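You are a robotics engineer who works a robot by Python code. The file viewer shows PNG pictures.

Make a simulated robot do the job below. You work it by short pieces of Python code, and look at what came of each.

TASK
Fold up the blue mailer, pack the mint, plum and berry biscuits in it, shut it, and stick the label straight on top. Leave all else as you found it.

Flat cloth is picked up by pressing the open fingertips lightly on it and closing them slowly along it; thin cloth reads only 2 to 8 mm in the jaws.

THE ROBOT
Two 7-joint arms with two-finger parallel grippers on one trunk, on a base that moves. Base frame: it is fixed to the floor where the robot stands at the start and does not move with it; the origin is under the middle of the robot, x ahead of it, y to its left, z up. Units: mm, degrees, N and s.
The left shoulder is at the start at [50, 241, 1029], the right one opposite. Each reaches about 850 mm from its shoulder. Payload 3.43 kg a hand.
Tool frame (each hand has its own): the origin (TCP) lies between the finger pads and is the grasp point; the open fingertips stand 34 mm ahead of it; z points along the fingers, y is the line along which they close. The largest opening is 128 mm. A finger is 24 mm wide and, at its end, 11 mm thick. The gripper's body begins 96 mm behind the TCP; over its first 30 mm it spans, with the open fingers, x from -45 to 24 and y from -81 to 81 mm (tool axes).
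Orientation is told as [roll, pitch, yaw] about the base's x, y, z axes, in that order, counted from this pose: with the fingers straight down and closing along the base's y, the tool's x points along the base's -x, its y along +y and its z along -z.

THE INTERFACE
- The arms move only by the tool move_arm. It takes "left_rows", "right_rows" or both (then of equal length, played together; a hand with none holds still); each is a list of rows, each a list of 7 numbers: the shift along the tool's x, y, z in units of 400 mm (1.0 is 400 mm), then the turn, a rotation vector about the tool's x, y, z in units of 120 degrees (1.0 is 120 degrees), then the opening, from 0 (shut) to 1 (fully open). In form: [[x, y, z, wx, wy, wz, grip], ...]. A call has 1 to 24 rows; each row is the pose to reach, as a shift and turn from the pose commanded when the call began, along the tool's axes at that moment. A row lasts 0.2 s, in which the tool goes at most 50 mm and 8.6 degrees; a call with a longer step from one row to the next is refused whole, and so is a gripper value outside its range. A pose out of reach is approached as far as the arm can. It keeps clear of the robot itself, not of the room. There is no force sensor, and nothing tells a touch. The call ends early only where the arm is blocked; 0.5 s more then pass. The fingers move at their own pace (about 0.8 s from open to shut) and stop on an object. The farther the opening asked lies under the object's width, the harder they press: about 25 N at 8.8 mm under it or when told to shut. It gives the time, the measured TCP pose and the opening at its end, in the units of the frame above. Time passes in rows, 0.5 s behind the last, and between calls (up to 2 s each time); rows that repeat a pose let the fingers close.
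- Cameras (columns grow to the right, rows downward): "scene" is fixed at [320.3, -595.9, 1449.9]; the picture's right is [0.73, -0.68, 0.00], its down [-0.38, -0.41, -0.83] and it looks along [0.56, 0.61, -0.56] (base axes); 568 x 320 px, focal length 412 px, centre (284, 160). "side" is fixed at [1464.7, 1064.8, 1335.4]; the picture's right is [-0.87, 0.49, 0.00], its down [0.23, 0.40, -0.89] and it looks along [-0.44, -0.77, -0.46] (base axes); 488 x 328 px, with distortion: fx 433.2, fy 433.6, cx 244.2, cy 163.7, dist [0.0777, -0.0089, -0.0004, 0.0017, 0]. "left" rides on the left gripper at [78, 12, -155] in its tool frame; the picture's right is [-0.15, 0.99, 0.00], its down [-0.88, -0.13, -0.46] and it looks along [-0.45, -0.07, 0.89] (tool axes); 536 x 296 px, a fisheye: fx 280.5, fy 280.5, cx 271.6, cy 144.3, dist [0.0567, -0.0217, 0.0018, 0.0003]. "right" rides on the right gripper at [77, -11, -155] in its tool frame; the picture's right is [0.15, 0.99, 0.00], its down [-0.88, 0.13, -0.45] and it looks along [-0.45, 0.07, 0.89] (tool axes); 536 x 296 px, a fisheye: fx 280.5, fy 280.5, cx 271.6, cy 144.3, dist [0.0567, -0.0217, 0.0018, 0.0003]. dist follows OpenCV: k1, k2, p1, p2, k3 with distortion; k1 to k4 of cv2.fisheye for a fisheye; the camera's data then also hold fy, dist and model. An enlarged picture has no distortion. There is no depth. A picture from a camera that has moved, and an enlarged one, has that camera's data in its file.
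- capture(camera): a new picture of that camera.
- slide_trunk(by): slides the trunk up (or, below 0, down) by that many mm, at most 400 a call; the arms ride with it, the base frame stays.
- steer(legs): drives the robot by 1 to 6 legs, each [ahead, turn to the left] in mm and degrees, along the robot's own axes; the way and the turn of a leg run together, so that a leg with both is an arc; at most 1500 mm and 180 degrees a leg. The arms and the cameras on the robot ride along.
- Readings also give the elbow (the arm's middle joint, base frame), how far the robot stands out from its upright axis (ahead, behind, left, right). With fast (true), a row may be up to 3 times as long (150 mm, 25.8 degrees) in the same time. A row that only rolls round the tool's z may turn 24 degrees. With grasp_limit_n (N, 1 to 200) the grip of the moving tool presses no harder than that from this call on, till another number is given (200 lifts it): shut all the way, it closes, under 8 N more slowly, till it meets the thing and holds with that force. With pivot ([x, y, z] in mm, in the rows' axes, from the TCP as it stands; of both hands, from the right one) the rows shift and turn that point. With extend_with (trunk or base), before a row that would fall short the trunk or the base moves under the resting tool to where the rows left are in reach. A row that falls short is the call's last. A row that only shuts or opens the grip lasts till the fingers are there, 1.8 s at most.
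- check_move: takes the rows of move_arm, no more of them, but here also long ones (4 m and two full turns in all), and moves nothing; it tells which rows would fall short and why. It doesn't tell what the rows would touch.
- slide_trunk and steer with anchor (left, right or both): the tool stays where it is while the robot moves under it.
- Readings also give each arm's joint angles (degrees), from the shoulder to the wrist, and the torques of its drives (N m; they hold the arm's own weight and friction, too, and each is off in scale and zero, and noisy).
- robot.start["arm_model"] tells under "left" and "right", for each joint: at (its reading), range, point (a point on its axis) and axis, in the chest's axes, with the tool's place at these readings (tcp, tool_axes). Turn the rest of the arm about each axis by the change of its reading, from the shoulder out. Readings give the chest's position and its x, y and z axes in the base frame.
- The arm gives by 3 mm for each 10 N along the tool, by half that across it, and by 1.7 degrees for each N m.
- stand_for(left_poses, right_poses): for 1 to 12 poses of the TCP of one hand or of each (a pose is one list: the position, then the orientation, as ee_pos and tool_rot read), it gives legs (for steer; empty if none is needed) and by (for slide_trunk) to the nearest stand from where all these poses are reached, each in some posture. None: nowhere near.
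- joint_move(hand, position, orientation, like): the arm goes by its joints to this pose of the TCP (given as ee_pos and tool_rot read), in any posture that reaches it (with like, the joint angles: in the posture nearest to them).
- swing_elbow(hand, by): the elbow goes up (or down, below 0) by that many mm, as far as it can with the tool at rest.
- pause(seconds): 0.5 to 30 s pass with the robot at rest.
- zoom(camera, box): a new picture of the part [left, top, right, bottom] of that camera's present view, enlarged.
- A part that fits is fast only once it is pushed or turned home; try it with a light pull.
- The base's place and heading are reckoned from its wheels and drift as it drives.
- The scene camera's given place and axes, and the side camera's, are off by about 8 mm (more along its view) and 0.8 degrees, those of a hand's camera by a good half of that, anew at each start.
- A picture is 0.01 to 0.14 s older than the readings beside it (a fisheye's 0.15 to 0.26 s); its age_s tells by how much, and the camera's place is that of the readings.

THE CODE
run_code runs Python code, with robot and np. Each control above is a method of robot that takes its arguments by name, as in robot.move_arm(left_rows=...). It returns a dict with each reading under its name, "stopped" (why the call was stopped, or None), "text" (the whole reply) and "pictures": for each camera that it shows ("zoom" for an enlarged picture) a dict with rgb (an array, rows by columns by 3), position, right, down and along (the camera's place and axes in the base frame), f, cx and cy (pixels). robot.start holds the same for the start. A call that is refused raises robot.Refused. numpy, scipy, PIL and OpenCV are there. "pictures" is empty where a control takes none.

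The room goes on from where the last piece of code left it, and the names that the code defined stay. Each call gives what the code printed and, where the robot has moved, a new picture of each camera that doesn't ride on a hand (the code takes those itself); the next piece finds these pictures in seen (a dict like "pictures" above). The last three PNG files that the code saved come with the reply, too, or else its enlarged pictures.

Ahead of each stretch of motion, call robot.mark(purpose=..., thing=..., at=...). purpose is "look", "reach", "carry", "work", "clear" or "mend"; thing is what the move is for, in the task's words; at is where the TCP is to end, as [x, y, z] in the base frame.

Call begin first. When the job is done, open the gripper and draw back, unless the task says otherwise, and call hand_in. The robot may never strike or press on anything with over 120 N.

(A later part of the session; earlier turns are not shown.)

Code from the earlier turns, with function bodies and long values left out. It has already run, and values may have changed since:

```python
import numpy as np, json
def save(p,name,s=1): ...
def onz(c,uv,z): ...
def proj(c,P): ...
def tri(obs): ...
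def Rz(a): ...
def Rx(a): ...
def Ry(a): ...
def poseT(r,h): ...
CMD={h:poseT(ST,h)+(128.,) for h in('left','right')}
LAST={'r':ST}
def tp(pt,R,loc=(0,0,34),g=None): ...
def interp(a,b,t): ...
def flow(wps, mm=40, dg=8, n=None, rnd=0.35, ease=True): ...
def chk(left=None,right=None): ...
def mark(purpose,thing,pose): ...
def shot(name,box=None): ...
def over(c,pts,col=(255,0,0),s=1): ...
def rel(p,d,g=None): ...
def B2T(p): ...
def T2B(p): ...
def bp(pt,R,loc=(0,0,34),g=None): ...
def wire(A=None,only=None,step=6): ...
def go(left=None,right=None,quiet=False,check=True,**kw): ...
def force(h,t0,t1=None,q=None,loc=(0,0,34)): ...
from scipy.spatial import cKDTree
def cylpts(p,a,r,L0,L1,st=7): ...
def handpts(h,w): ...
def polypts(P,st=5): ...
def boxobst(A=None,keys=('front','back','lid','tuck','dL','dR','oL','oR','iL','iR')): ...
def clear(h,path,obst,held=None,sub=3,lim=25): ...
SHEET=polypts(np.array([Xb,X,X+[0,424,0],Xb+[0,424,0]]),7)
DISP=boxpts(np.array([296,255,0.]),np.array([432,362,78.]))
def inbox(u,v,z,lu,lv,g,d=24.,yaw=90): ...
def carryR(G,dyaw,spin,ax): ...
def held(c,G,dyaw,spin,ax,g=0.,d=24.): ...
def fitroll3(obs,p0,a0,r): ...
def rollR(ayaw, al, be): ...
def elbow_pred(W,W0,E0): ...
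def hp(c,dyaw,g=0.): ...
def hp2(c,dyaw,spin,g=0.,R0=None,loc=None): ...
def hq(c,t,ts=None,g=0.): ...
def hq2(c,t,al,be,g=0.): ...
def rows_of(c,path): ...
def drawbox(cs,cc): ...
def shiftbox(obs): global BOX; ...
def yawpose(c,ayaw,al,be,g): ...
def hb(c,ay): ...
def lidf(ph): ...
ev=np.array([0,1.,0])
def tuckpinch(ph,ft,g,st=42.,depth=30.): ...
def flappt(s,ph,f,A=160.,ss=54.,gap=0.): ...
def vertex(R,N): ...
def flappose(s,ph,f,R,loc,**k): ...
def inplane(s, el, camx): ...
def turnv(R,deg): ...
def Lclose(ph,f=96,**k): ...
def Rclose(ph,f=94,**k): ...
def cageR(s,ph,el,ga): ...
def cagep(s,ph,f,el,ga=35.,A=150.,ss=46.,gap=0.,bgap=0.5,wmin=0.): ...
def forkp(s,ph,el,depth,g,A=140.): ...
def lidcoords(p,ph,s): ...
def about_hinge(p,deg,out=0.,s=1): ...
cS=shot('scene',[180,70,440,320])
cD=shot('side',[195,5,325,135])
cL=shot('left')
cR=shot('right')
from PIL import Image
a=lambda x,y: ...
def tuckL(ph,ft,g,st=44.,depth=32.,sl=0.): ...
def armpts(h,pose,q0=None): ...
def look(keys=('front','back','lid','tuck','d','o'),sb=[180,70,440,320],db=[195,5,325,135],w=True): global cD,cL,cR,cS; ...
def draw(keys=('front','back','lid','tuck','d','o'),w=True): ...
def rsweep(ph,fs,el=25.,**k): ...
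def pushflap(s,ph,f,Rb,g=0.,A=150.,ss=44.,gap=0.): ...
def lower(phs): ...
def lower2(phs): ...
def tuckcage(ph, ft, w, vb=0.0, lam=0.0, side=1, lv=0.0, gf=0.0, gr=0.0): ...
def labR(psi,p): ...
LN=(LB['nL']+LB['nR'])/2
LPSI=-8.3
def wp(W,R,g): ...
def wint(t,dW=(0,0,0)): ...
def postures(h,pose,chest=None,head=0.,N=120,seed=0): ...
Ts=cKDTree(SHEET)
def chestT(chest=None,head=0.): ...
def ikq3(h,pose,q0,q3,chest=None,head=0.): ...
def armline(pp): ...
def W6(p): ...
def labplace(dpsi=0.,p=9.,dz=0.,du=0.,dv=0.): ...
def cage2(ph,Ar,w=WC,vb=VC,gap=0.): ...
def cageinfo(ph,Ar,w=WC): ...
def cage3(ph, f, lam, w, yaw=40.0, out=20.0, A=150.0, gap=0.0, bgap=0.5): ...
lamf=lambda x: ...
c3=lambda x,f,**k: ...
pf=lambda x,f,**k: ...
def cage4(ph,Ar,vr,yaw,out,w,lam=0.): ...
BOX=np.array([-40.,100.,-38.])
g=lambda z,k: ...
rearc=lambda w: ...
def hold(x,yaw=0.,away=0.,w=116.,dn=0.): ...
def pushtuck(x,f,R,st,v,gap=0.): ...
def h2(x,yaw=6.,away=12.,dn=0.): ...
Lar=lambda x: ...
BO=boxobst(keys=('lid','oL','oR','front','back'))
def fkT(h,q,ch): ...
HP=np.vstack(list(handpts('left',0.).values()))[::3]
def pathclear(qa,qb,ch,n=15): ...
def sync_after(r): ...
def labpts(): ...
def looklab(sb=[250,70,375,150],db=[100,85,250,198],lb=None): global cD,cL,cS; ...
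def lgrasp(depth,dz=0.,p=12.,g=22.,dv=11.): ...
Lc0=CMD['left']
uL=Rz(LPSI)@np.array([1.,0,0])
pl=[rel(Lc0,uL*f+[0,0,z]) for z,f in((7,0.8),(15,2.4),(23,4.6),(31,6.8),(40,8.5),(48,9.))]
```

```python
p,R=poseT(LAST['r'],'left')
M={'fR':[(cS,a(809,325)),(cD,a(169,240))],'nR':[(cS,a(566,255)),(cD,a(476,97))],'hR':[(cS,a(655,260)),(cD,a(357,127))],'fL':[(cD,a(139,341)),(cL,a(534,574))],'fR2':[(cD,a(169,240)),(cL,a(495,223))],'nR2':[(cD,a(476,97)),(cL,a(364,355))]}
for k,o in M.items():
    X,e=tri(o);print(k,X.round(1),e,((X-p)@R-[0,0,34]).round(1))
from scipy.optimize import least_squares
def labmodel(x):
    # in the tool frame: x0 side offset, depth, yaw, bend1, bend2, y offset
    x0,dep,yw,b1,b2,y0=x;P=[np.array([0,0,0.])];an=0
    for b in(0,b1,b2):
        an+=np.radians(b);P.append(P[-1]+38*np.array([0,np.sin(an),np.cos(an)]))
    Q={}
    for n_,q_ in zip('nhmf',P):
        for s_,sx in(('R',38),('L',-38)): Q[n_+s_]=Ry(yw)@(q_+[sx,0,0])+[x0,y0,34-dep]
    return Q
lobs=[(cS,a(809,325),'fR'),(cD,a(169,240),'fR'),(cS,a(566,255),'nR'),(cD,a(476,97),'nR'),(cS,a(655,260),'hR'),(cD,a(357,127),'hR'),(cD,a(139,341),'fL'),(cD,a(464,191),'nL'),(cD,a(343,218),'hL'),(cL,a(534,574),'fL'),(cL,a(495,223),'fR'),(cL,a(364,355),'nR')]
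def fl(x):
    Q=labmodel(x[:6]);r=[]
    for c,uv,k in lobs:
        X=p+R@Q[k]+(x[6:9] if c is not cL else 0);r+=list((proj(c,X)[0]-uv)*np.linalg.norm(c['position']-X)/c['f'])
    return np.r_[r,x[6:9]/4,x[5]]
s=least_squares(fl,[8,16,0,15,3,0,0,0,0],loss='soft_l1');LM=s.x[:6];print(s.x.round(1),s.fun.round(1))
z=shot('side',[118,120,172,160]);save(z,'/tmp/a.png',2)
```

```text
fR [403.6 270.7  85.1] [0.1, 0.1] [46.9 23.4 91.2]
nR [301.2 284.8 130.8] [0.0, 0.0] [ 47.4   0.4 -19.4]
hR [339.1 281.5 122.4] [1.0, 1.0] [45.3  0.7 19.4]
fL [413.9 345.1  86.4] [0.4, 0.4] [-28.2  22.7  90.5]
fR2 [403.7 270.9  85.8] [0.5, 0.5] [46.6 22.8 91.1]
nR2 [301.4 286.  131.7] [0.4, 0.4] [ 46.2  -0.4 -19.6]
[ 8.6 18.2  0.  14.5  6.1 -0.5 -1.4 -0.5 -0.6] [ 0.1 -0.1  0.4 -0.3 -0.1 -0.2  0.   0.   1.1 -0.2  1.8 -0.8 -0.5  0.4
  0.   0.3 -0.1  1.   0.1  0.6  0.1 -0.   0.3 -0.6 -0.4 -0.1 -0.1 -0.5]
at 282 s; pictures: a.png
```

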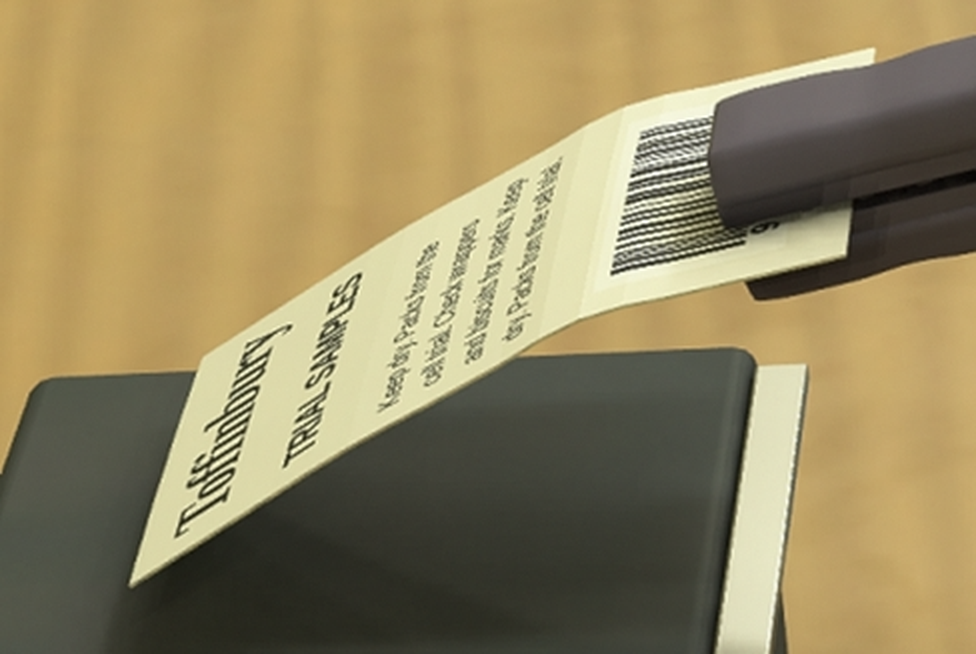

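```python
RB=Rz(BOX[2]);vB=RB@ev;uB=RB@np.array([1.,0,0])
FARt=np.array([8.6,23.,34+91.]);ZL=79.;UF=58.6
def labover(u,v,z,p,dyaw=0.): return bp([u,v,z],labR(dyaw,p),tuple(FARt),0.)
lo=np.array([1.,1.5,-0.5])
Lc0=CMD['left']
W1=tp((235,268,166),labR(-6,8),(0,0,34),0.);W2=tp((100,205,172),labR(-15,5),(0,0,34),0.)
W3=rel(labover(UF+48,14,ZL+58,4,3),lo);Lh=rel(labover(UF,0,ZL+15,6),lo)
pl=flow([Lc0,W1,W2,W3,Lh],mm=42,dg=6)
Q=labmodel(LM);LP=np.vstack([np.linspace(Q[i],Q[j],8) for i,j in(('nR','hR'),('hR','mR'),('mR','fR'),('fR','fL'),('fL','mL'),('mL','hL'),('hL','nL'))])
clear('left',pl,{**BO,'sheet':SHEET},held=(LP,0.),lim=60);clear('left',pl[:3],{'disp':DISP},held=(LP,0.),lim=60)
for q3 in(-85,-110):
    q=np.array(LAST['r']['left_joint angles'])
    for p in pl:
        q,e,pp=ikq3('left',p,q,q3);print(q.round().astype(int),round(e,1),pp[5].round(),int(Ts.query(armline(pp))[0].min()))
RV=np.column_stack([ev,np.cross([0,0,-1.],ev),[0,0,-1.]]);ro=np.array([0.,1.,-3.])
def rpress(u,v,z): return rel(bp([u,v,z],RV,(0,0,34),0.),ro)
Rc0=CMD['right'];Rw=rpress(38,-78,132)
pr=flow([Rc0,rel(interp(Rc0,Rw,0.4),[0,-8,16]),Rw],n=len(pl))
clear('right',pr,BO,lim=60)
print(min(cKDTree(np.vstack(list(handpts('right',r_[2]).values()))@r_[1].T+r_[0]).query(np.vstack([HP,LP])@l[1].T+l[0])[0].min() for l,r_ in zip(pl,pr)))
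chk(left=pl,right=pr)
```

```text
clearance {('body', 'oL'): (28.1, 5.3), ('body', 'lid'): (20.7, 8.3), ('body', 'front'): (18.0, 8.7), ('load', 'lid'): (15.7, 11.0), ('load', 'back'): (42.3, 9.7), ('fingers', 'lid'): (35.9, 11.0), ('fingers', 'front'): (39.7, 11.0)}
clearance {('fingers', 'disp'): (47.5, 0.0), ('load', 'disp'): (18.4, 0.0)}
[  71   41  -85   63  -15  -14 -171] 0.0 [ 45. 352. 189.] 81
[  70   46  -85   76  -15  -24 -172] 0.5 [ 12. 328. 194.] 100
[  69   49  -85   88  -15  -32 -172] 1.0 [-22. 306. 199.] 122
[  68   53  -85   97  -17  -37 -172] 0.0 [-58. 293. 201.] 142
[  66   57  -85  106  -20  -40 -171] 0.0 [-94. 286. 200.] 161
[  64   60  -85  114  -23  -42 -170] 0.0 [-129.  280.  197.] 180
[  61   63  -85  120  -27  -43 -169] 0.0 [-161.  275.  195.] 199
[  58   65  -85  126  -31  -42 -168] 0.0 [-188.  272.  192.] 214
[  56   66  -85  130  -35  -39 -167] 0.0 [-211.  269.  188.] 228
[  52   68  -85  133  -41  -36 -165] 0.0 [-234.  270.  181.] 240
[  46   73  -85  134  -53  -33 -158] 0.0 [-258.  288.  162.] 245
[  43   74  -85  134  -58  -32 -154] 0.0 [-267.  296.  154.] 245
[  84   40 -110   63  -32  -18 -137] 0.0 [ 45. 352. 189.] 84
[  86   45 -110   76  -23  -27 -148] 0.0 [ 12. 328. 195.] 103
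[  87   48 -110   88  -20  -35 -152] 0.0 [-22. 306. 200.] 126
[  86   51 -110   97  -20  -41 -154] 0.0 [-58. 293. 202.] 145
[  86   55 -110  106  -23  -44 -155] 0.0 [-94. 286. 200.] 163
[  84   58 -110  114  -26  -47 -156] 0.0 [-129.  280.  197.] 182
[  82   61 -110  120  -30  -48 -156] 0.0 [-161.  275.  195.] 200
[  80   63 -110  126  -35  -47 -156] 0.0 [-188.  272.  192.] 215
[  78   65 -110  130  -40  -45 -156] 0.0 [-211.  269.  188.] 228
[  74   67 -110  133  -46  -42 -155] 0.0 [-234.  270.  181.] 239
[  68   72 -110  134  -56  -39 -150] 0.0 [-258.  288.  162.] 244
[  66   73 -110  134  -60  -37 -148] 0.0 [-267.  296.  154.] 244
clearance {('fingers', 'lid'): (38.1, 0.3), ('fingers', 'oR'): (30.6, 0.0), ('fingers', 'front'): (32.0, 0.0)}
33.654194056793344
12 rows: every row is in reach
at 282 s; pictures: scene, side
```

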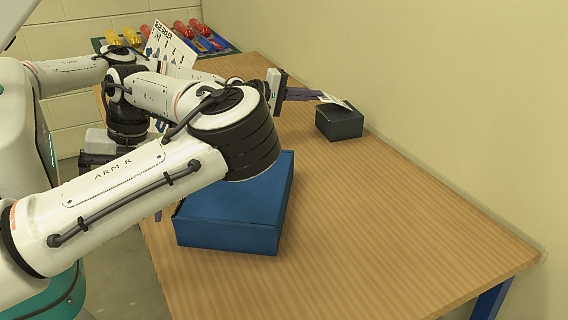

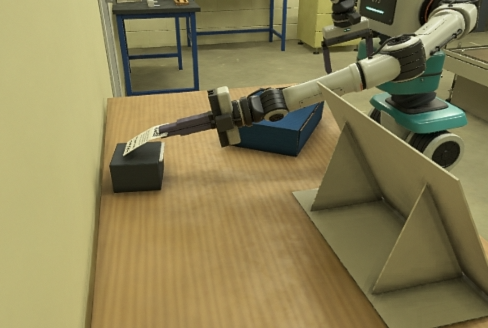

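```python
Lh=rel(labover(UF,0,ZL+18,6),lo);W3=rel(labover(UF+46,14,ZL+60,4,3),lo)
pl=flow([Lc0,W1,W2,W3,Lh],mm=38,dg=6);pl=pl[:-1]+[interp(pl[-2],pl[-1],0.75),pl[-1]]
Rw=rpress(40,-84,130)
pr=flow([Rc0,rel(interp(Rc0,Rw,0.4),[0,-22,14]),Rw],n=len(pl)-3);pr+= [pr[-1]]*(len(pl)-len(pr))
print([int(cKDTree(np.vstack(list(handpts('right',r_[2]).values()))@r_[1].T+r_[0]).query(np.vstack([HP,LP])@l[1].T+l[0])[0].min()) for l,r_ in zip(pl,pr)])
mark('carry','label',pl[-1])
go(left=pl,right=pr)
def looklid(w=True,sb=[190,110,320,220],db=[215,70,335,160],rb=None):
    global cS,cD,cL,cR
    cS=shot('scene',sb);cD=shot('side',db);cL=shot('left');cR=shot('right',rb)
    T_=np.array([[UF,38],[UF,-38],[UF-114,-38],[UF-114,38]])
    W=np.vstack([B2T(np.r_[x,ZL]) for p_,q_ in zip(T_,np.roll(T_,-1,0)) for x in np.linspace(p_,q_,14)]+[wire(only=['lid','o'],step=9)]) if w else None
    Image.fromarray(over(cS,W,s=2)).save('/tmp/a.png');Image.fromarray(over(cD,W,s=2)).save('/tmp/b.png')
    A_,B_=over(cL,W,s=2),over(cR,W,s=2)
    Image.fromarray(np.vstack([A_,B_]) if A_.shape[1]==B_.shape[1] else B_).save('/tmp/c.png')
looklid()
```

```text
[276, 230, 190, 166, 137, 118, 115, 96, 84, 84, 46, 37, 37, 37]
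left tcp [-77.8 158.4 133.3] dev [-0.5  0.9  0.9] rot [-0.1 -0.1 -0.2] w 0.4 q [79, 72, -124, 134, -61, -41, -144] tq [6.53, 3.93, 3.54, 5.44, -0.47, -0.31, -0.09]
right tcp [-49.5  21.3 166.2] dev [0.2 0.  5.2] rot [0.5 0.3 0.1] w 0.1 q [108, 8, -102, 80, -70, 84, 15] tq [13.59, 0.93, 6.81, -1.94, 0.07, -0.04, 0.0]
chest [-517.4   12.1  336.4] t 286.1
elbows [array([-359.,  542.,  304.]), array([-174., -255.,  427.])]
at 286 s; pictures: scene, side, a.png, b.png, c.png
```

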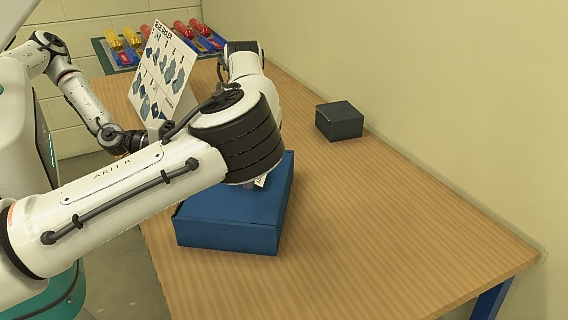

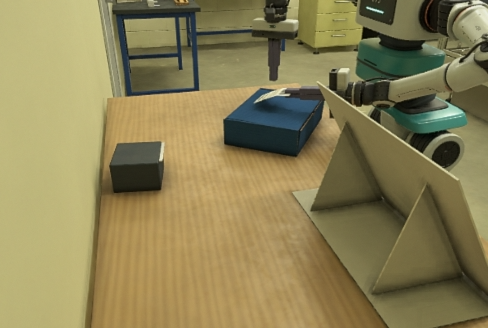

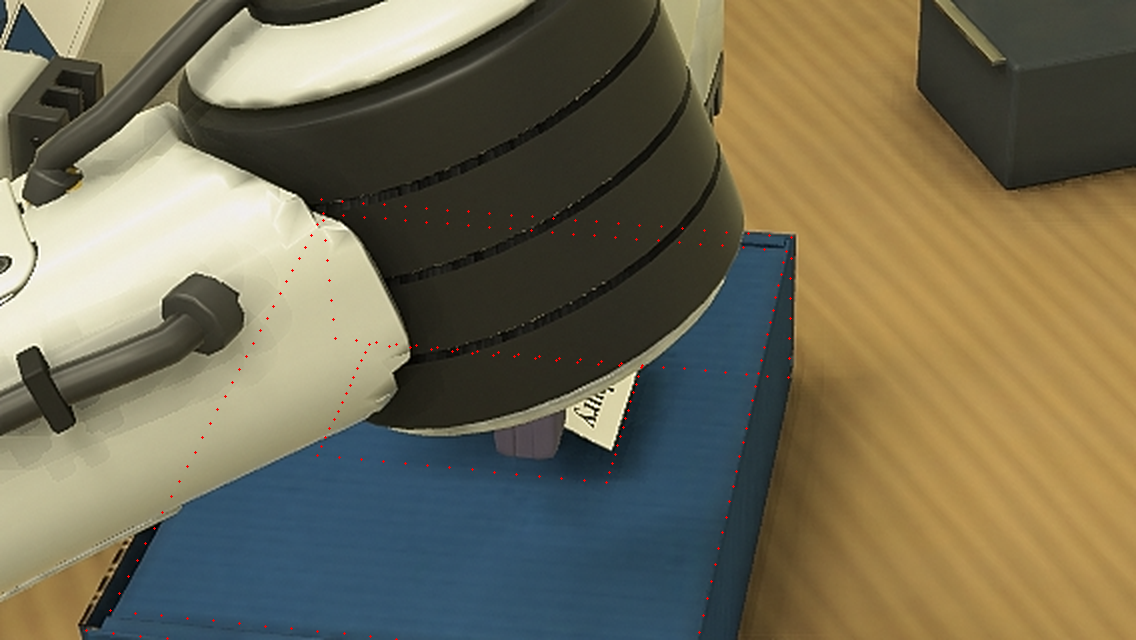

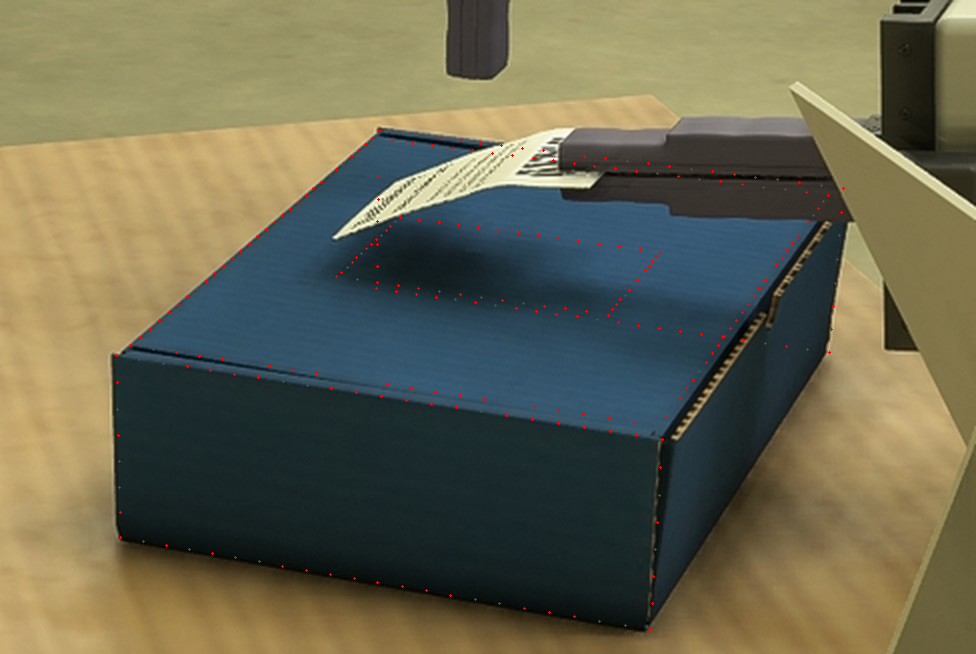

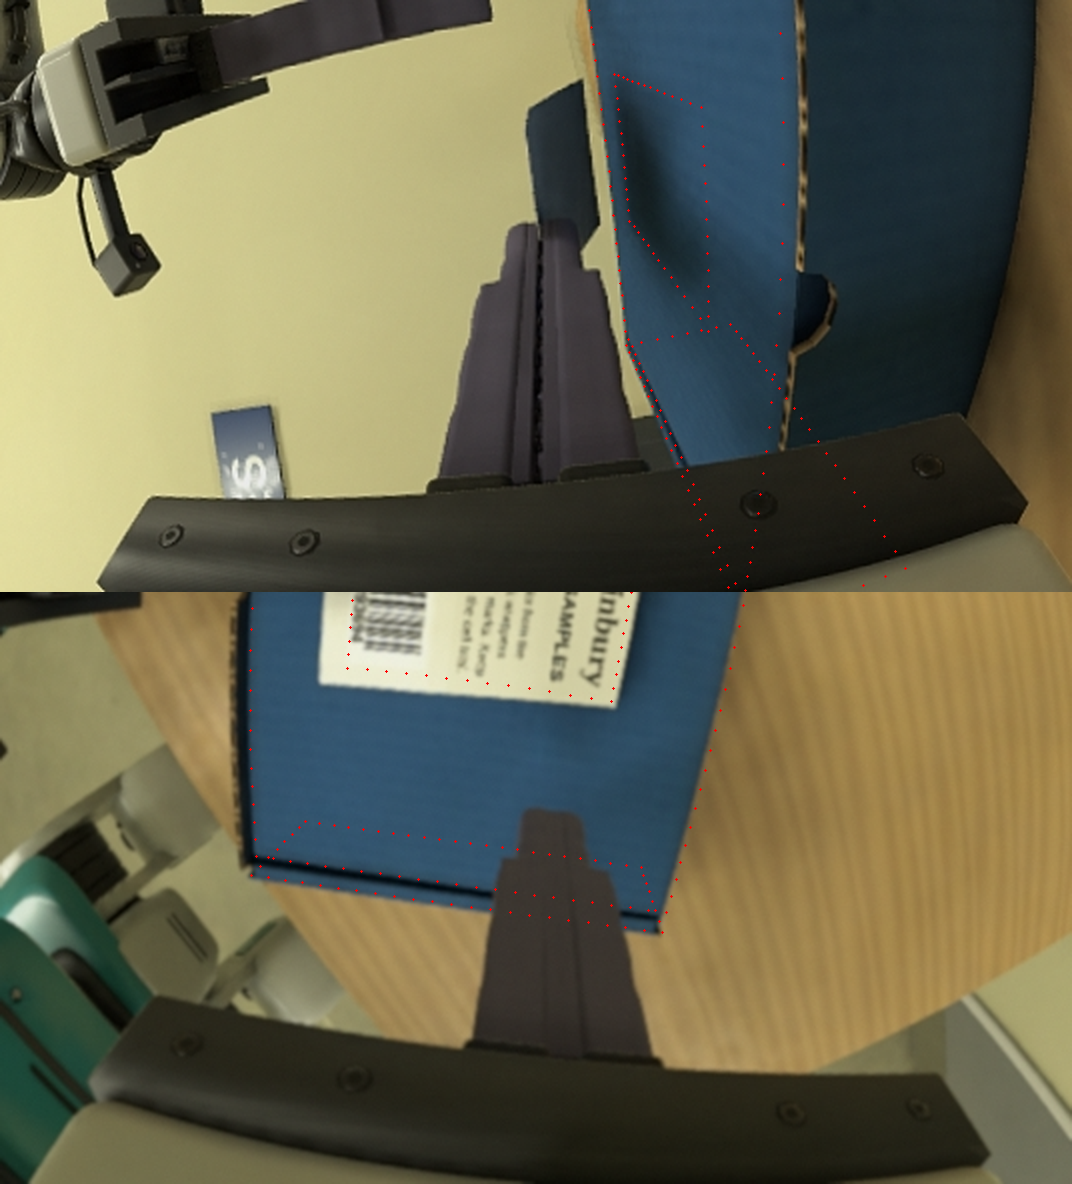

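```python
zR=shot('right',[105,0,385,185]);zD=shot('side',[245,80,305,112]);zD2=shot('side',[218,84,330,160])
save(zR,'/tmp/a.png',2);save(zD,'/tmp/b.png',2);save(zD2,'/tmp/c.png',2);print(zR['rgb'].shape)
```

```text
(536, 536, 3)
at 286 s; pictures: a.png, b.png, c.png
```

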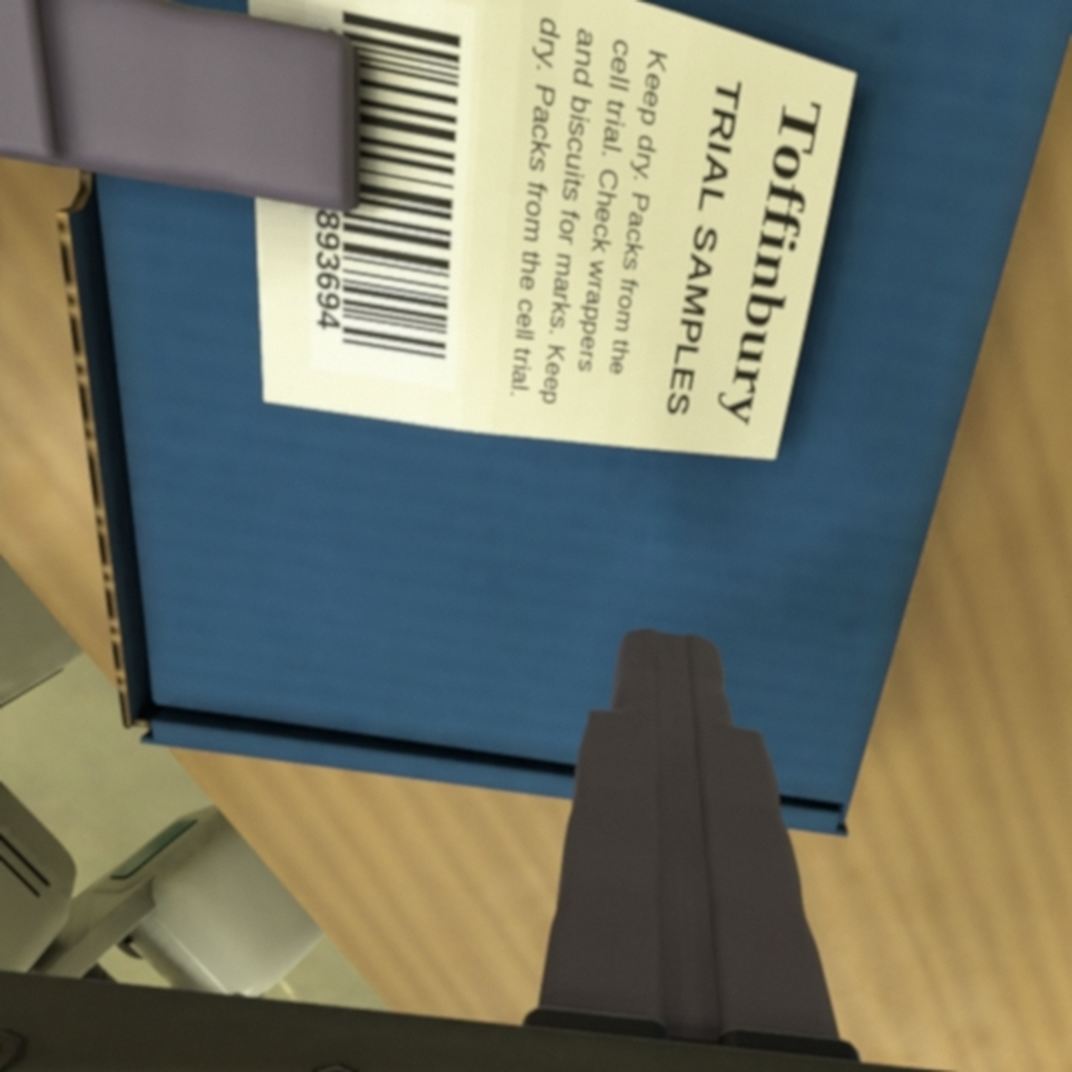

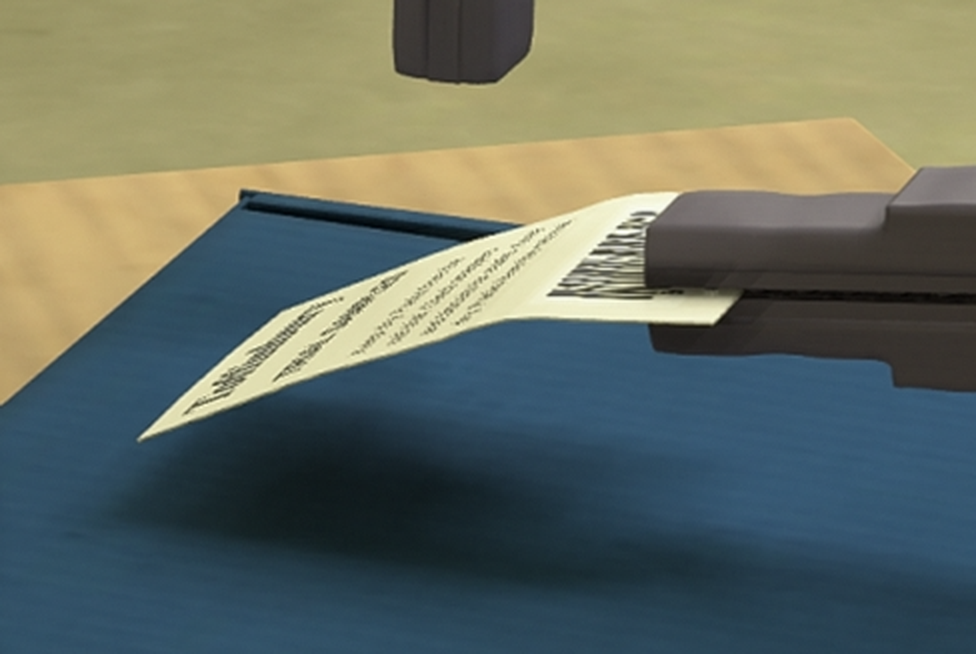

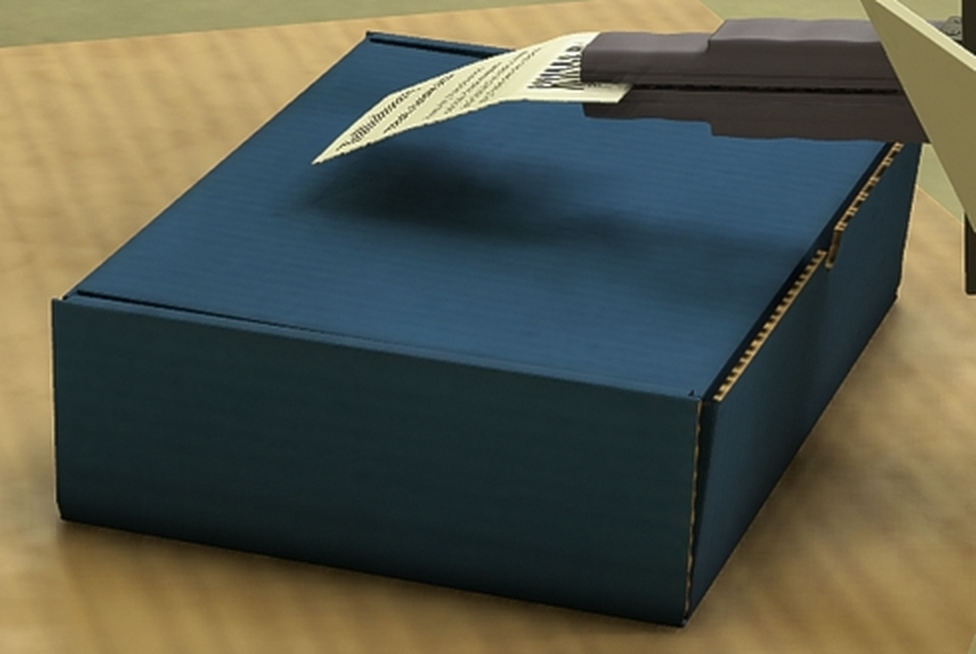

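```python
Pf={}
for k,o in {'fL':[(zR,a(857,73)),(zD,a(137,440))],'fR':[(zR,a(776,459)),(zD,a(283,312))]}.items():
    X,e=tri(o);Pf[k]=T2B(X);print(k,Pf[k].round(1),e)
ob_=lambda c,x,y,z:T2B(np.ravel(onz(c,a(x,y),z)))
zf=(Pf['fL'][2]+Pf['fR'][2])/2
an=lambda p,q:round(float(np.degrees(np.arctan2(q[1]-p[1],q[0]-p[0]))),2)
fL,fR=ob_(zR,857,73,zf),ob_(zR,776,459,zf);print('far edge',fL.round(1),fR.round(1),an(fR,fL)-90)
n1,n2=ob_(zR,263,401,131.5),ob_(zR,248,2,131.5);print('near edge',n1.round(1),n2.round(1),an(n1,n2)-90,'right edge',an(n1,fR))
b1,b2=ob_(zR,846,808,79.8),ob_(zR,1071,35,79.8);print('lid back edge',b1.round(1),b2.round(1),an(b1,b2)-90)
f1,f2=ob_(zR,151,703,77.5),ob_(zR,98,178,77.5);print('lid front edge',f1.round(1),f2.round(1),an(f1,f2)-90)
r1,r2=ob_(zR,143,741,79),ob_(zR,847,835,79);print('right wall',r1.round(1),r2.round(1),an(r1,r2))
p,R=poseT(LAST['r'],'left');print(T2B(p+R@FARt).round(1),T2B(p+R@[0,0,34]).round(1))
```

```text
fL [60.1 38.3 94.7] [0.8, 0.8]
fR [ 59.5 -37.7  94.6] [0.7, 0.7]
far edge [59.3 38.1 94.6] [ 58.8 -37.9  94.6] -0.3499999999999943
near edge [-47.6 -37.  131.5] [-47.2  25.3 131.5] -0.37000000000000455 right edge -0.52
lid back edge [ 103.7 -138.    79.8] [104.5  54.   79.8] -0.23999999999999488
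lid front edge [-105.5 -135.6   77.5] [-104.1   -2.9   77.5] -0.5999999999999943
right wall [-108.3 -147.9   79. ] [ 106.6 -147.9   79. ] -0.02
[57.6  1.8 97.6] [-30.5  10.7 129.8]
at 286 s; pictures: none, as the robot has not moved
```

```python
Lc0=CMD['left'];tip0=T2B(Lc0[0]+Lc0[1]@[0,0,34]);print(tip0.round(1))
def lay(h,d,p):   # h: tips over the lid, d: their distance from the far edge
    return bp(tip0+[(56.8-d)-(-30.5),0,(79.2+h)-129.8],RB.T@Lc0[1]@Rx(-(p-6)),(0,0,34),0.)
print((RB.T@lay(14,94,9)[1])[:,2].round(3))
pl=[lay(*x) for x in((45,89.8,6),(38,89.8,6),(32,90.8,6.3),(25,92.6,7.2),(19,93.7,8.2),(14.8,94.3,9))]
clear('left',pl,BO)
Rc0=CMD['right'];Rh=rpress(37,-2,106)
pr=[Rc0]*2+flow([Rc0,rpress(38,-30,126),Rh],n=4,mm=34)
mark('carry','label (lay it on the lid)',pl[-1])
go(left=pl,right=pr)
looklid(db=[235,80,325,135],rb=[130,10,400,200])
```

```text
[-29.6  10.4 128.9]
[ 0.988  0.    -0.156]
clearance {('fingers', 'lid'): (4.0, 5.0), ('fingers', 'front'): (10.1, 5.0)}
left tcp [-83.2 161.4  97.9] dev [-0.4 -0.1 -0.5] rot [ 0.1 -0.2 -0.1] w 0.4 q [76, 71, -125, 132, -63, -41, -144] tq [6.47, 4.29, 3.33, 6.05, -0.55, -0.22, -0.13]
right tcp [ -4.7  87.8 142.5] dev [-1.1 -1.4  5.5] rot [0.4 0.4 0. ] w 0.1 q [102, -9, -103, 53, -71, 86, 6] tq [15.24, 0.5, 5.31, -1.48, 0.0, -0.14, 0.06]
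chest [-517.5   11.9  336.4] t 287.8
elbows [array([-354.,  541.,  295.]), array([-172., -163.,  393.])]
at 288 s; pictures: scene, side, a.png, b.png, c.png
```

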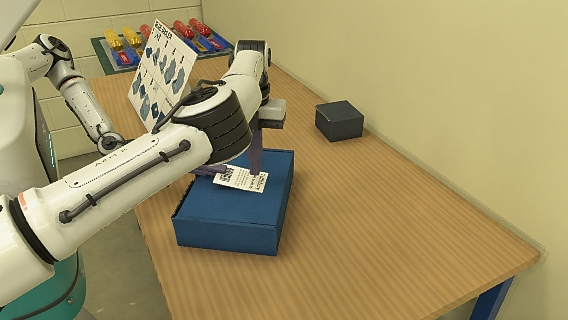

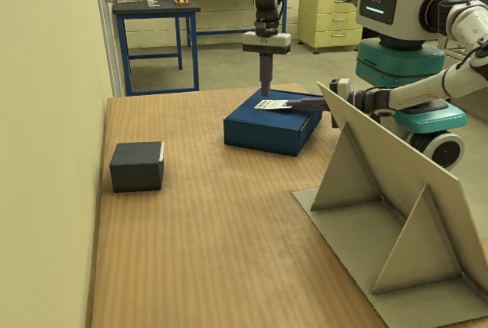

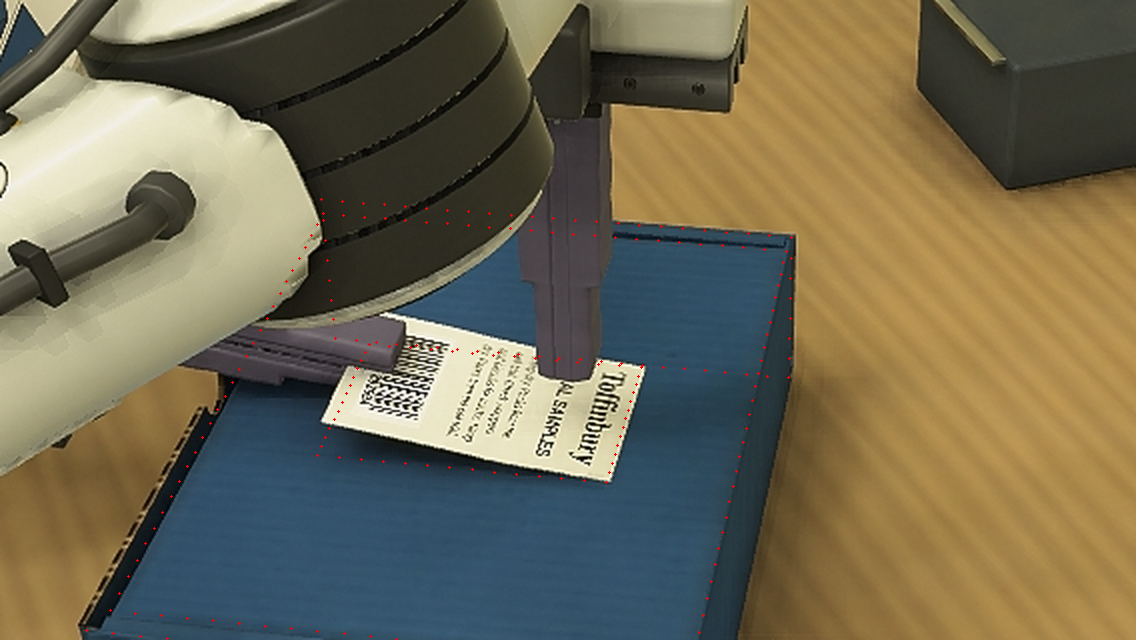

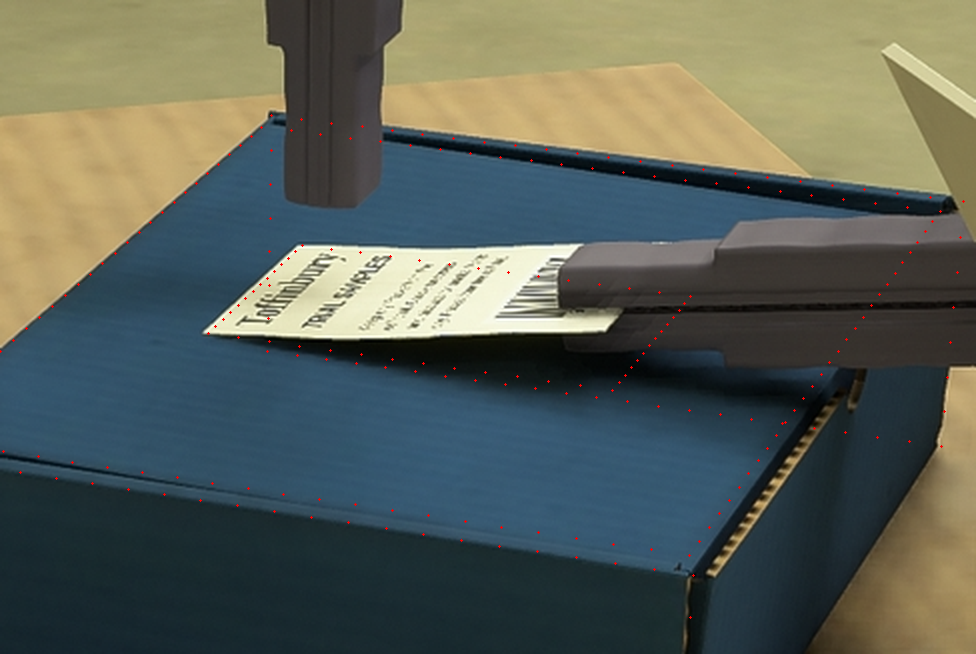

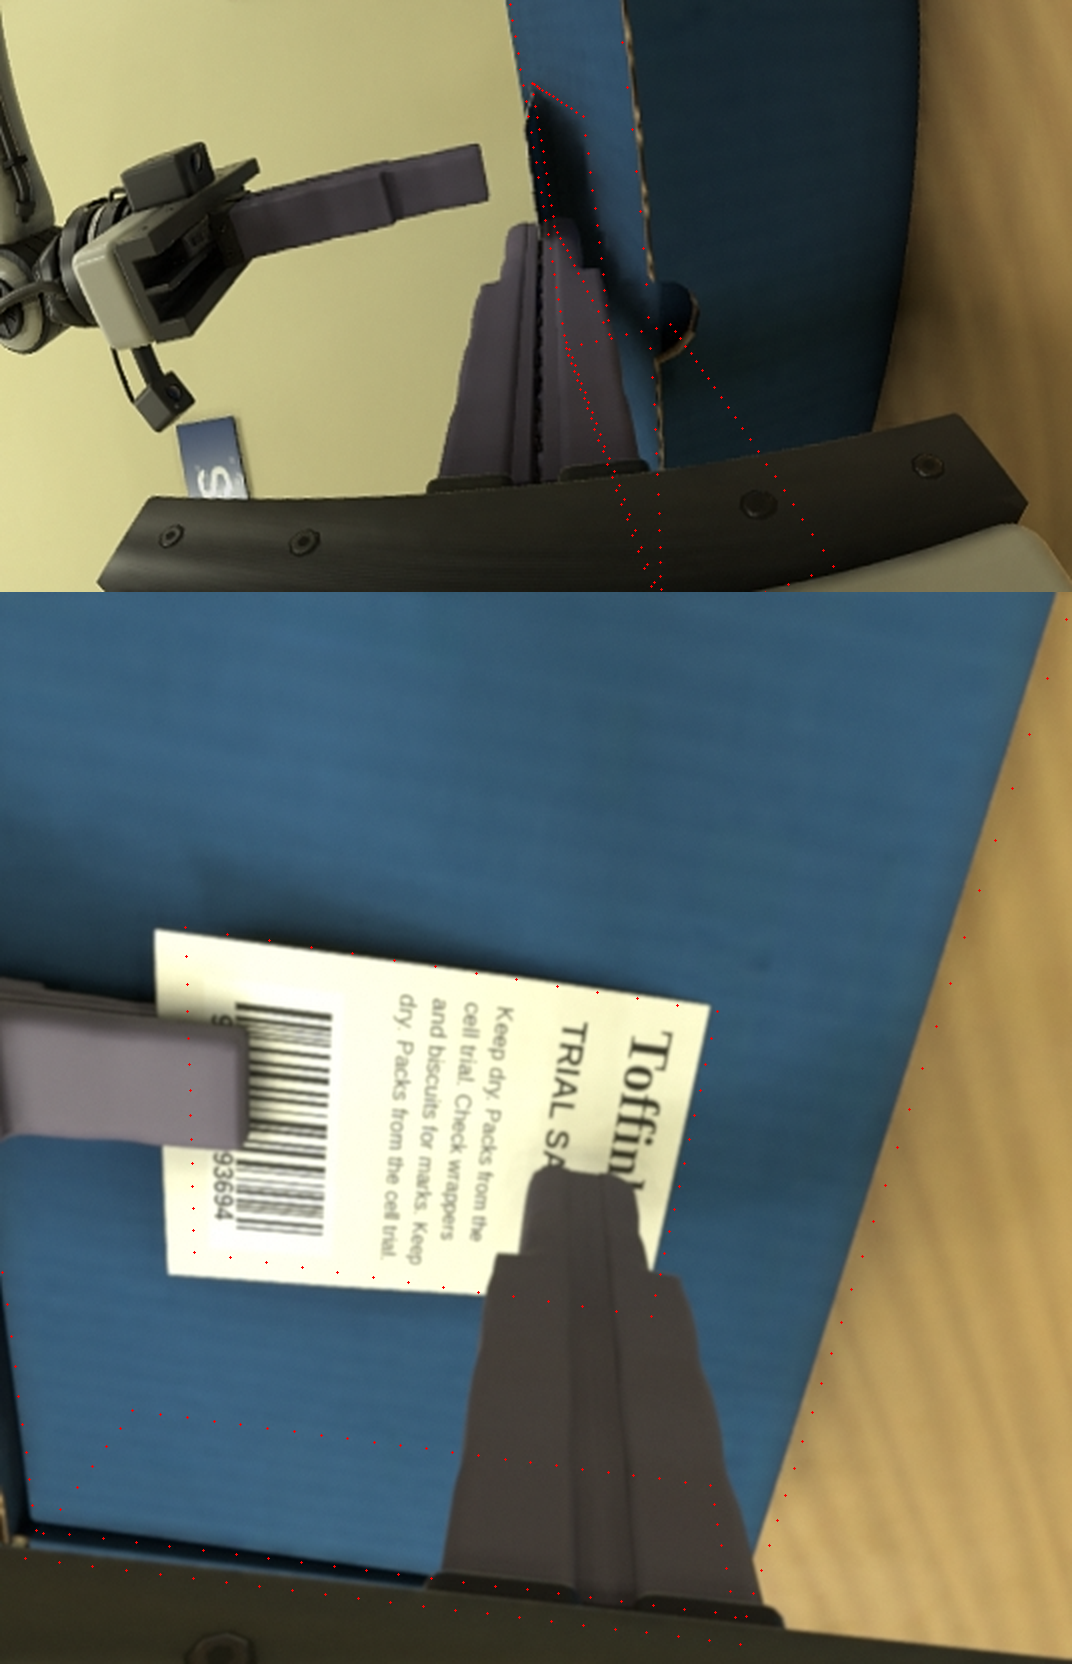

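```python
tq0=LAST['r']['right_joint torques']
pr=[rpress(38,1,z) for z in(96,86,79,74,71,71)]
mark('work','label (press it on)',pr[-1])
go(right=pr);print(force('right',tq0), T2B(poseT(LAST['r'],'right')[0])[2]-34)
looklid(db=[235,80,325,135],rb=[130,10,400,200],w=False)
```

```text
left tcp [-83.  161.4  98.4] dev [-0.2 -0.1  0. ] rot [ 0.1 -0.1  0.1] w 0.4 q [76, 70, -125, 132, -63, -41, -144] tq [5.2, 3.49, 3.32, 6.51, -0.71, -0.17, -0.11]
right tcp [ -1.4  90.1 114.2] dev [-0.3 -1.  12.2] rot [0.2 0.1 0.1] w 0.1 q [99, -10, -104, 52, -73, 83, 6] tq [10.72, 0.3, 3.01, -1.61, -0.38, -0.34, 0.01]
chest [-520.2   11.1  336.5] t 289.1
elbows [array([-354.,  541.,  295.]), array([-171., -158.,  378.])]
(array([  2.2,   0.7, -10.6]), array([ 0.15,  0.1 , -0.16,  0.44, -0.06, -0.25,  0.05])) 80.23910120920094
at 289 s; pictures: scene, side, a.png, b.png, c.png
```

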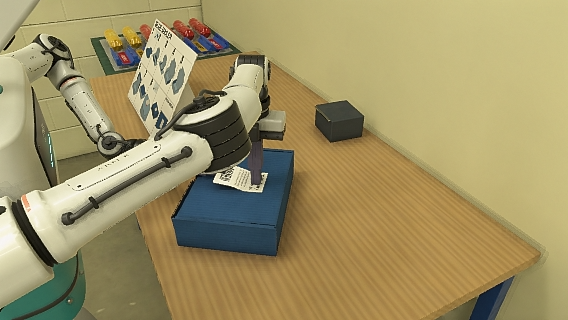

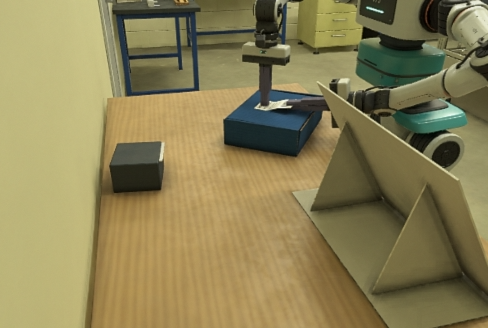

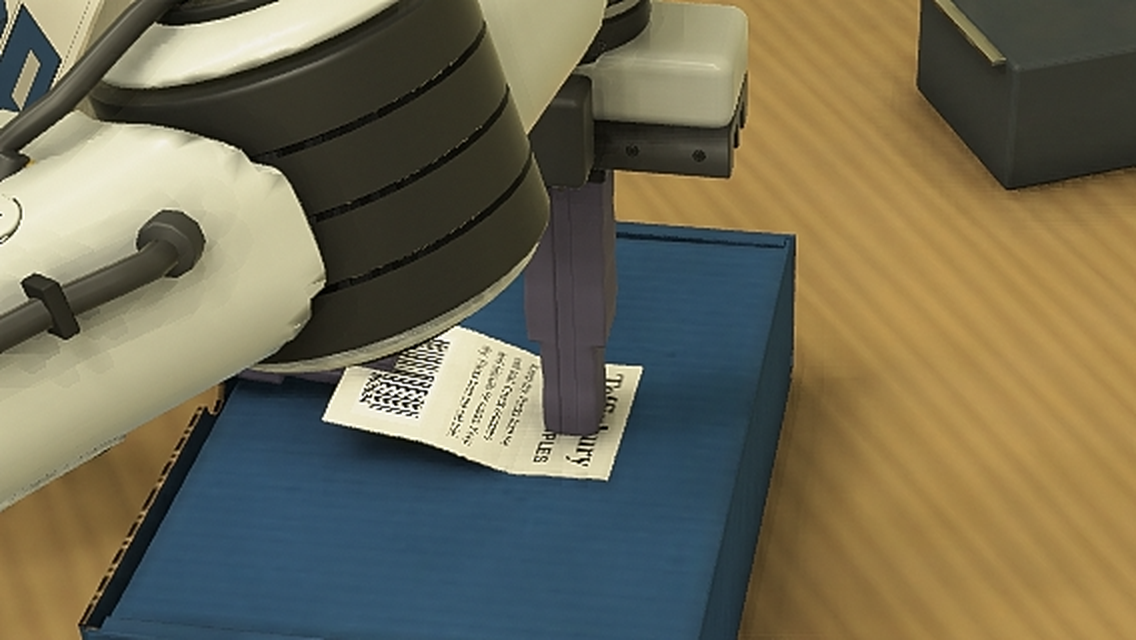

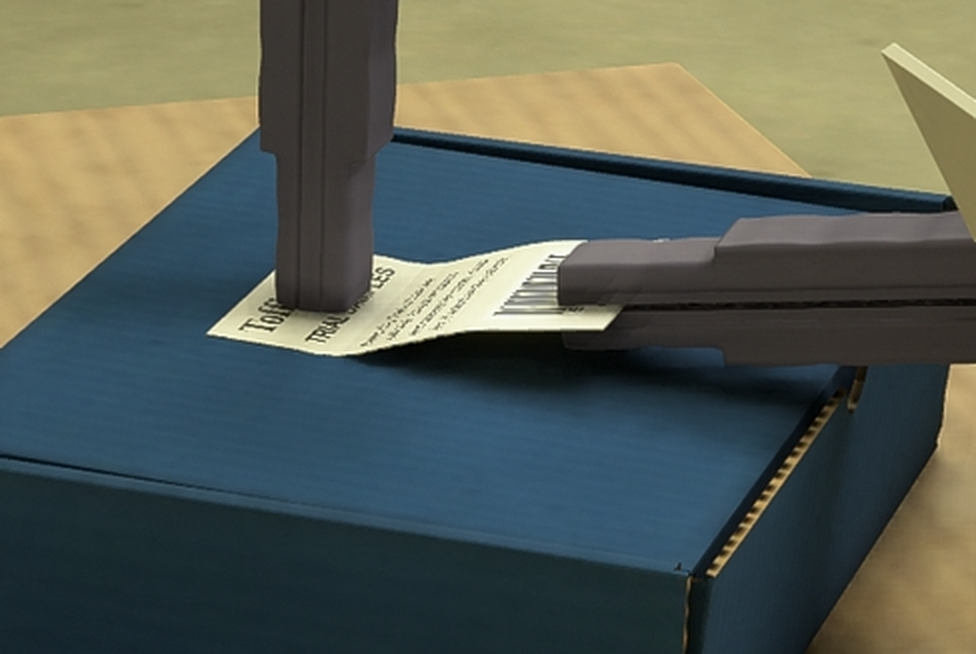

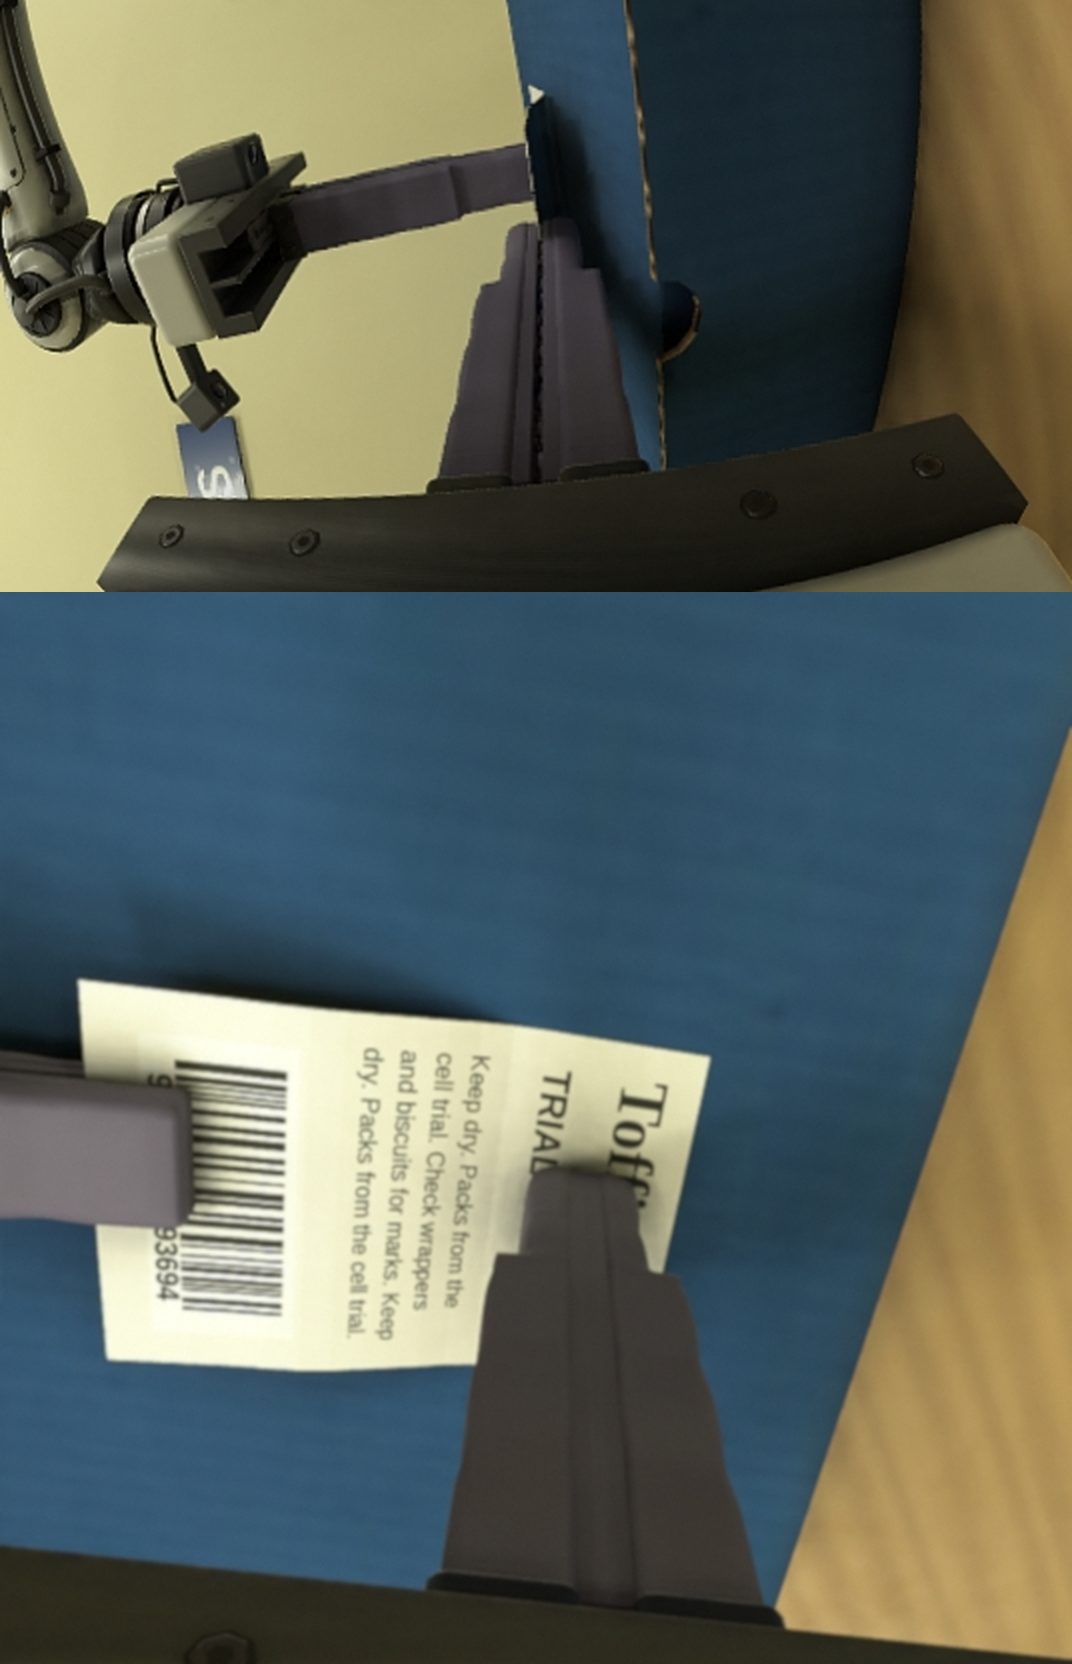

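```python
Lc0=CMD['left'];zt=Lc0[1][:,2]
Lo=rel(Lc0,[0,0,1.5],7.)
La=rel(Lo,-zt*34+[0,0,1]);Lb=rel(Lo,-uB*84+vB*30+[0,0,20],12.);Le=rel(Lo,-uB*128+vB*72+[0,0,30],50.)
pl=[rel(Lo,-zt*6),rel(Lo,-zt*18)]+flow([rel(Lo,-zt*18),La,Lb,Le],mm=30)
clear('left',pl,{**BO,'sheet':SHEET},lim=70)
q=np.array(LAST['r']['left_joint angles'])
for p in pl:
    q,e,pp=ikq3('left',p,q,-125);print(q.round().astype(int),round(e,1),int(Ts.query(armline(pp))[0].min()))
chk(left=[Lo]+pl)
```

```text
clearance {('fingers', 'lid'): (3.2, 0.0), ('fingers', 'front'): (8.1, 0.3), ('body', 'table'): (39.8, 0.0), ('body', 'front'): (65.2, 0.0)}
[  76   72 -125  133  -63  -40 -144] 0.0 241
[  75   75 -125  134  -66  -40 -143] 0.0 246
[  74   79 -125  136  -69  -38 -142] 0.0 250
[  75   86 -125  136  -78  -33 -135] 0.0 248
[  76   93 -125  137  -89  -29 -124] 0.0 248
[  77  100 -125  135 -103  -26 -109] 0.0 247
[  80  106 -125  133 -121  -24  -91] 0.0 247
[  81  108 -125  132 -128  -24  -83] 0.0 248
9 rows: every row is in reach
at 289 s; pictures: scene, side
```

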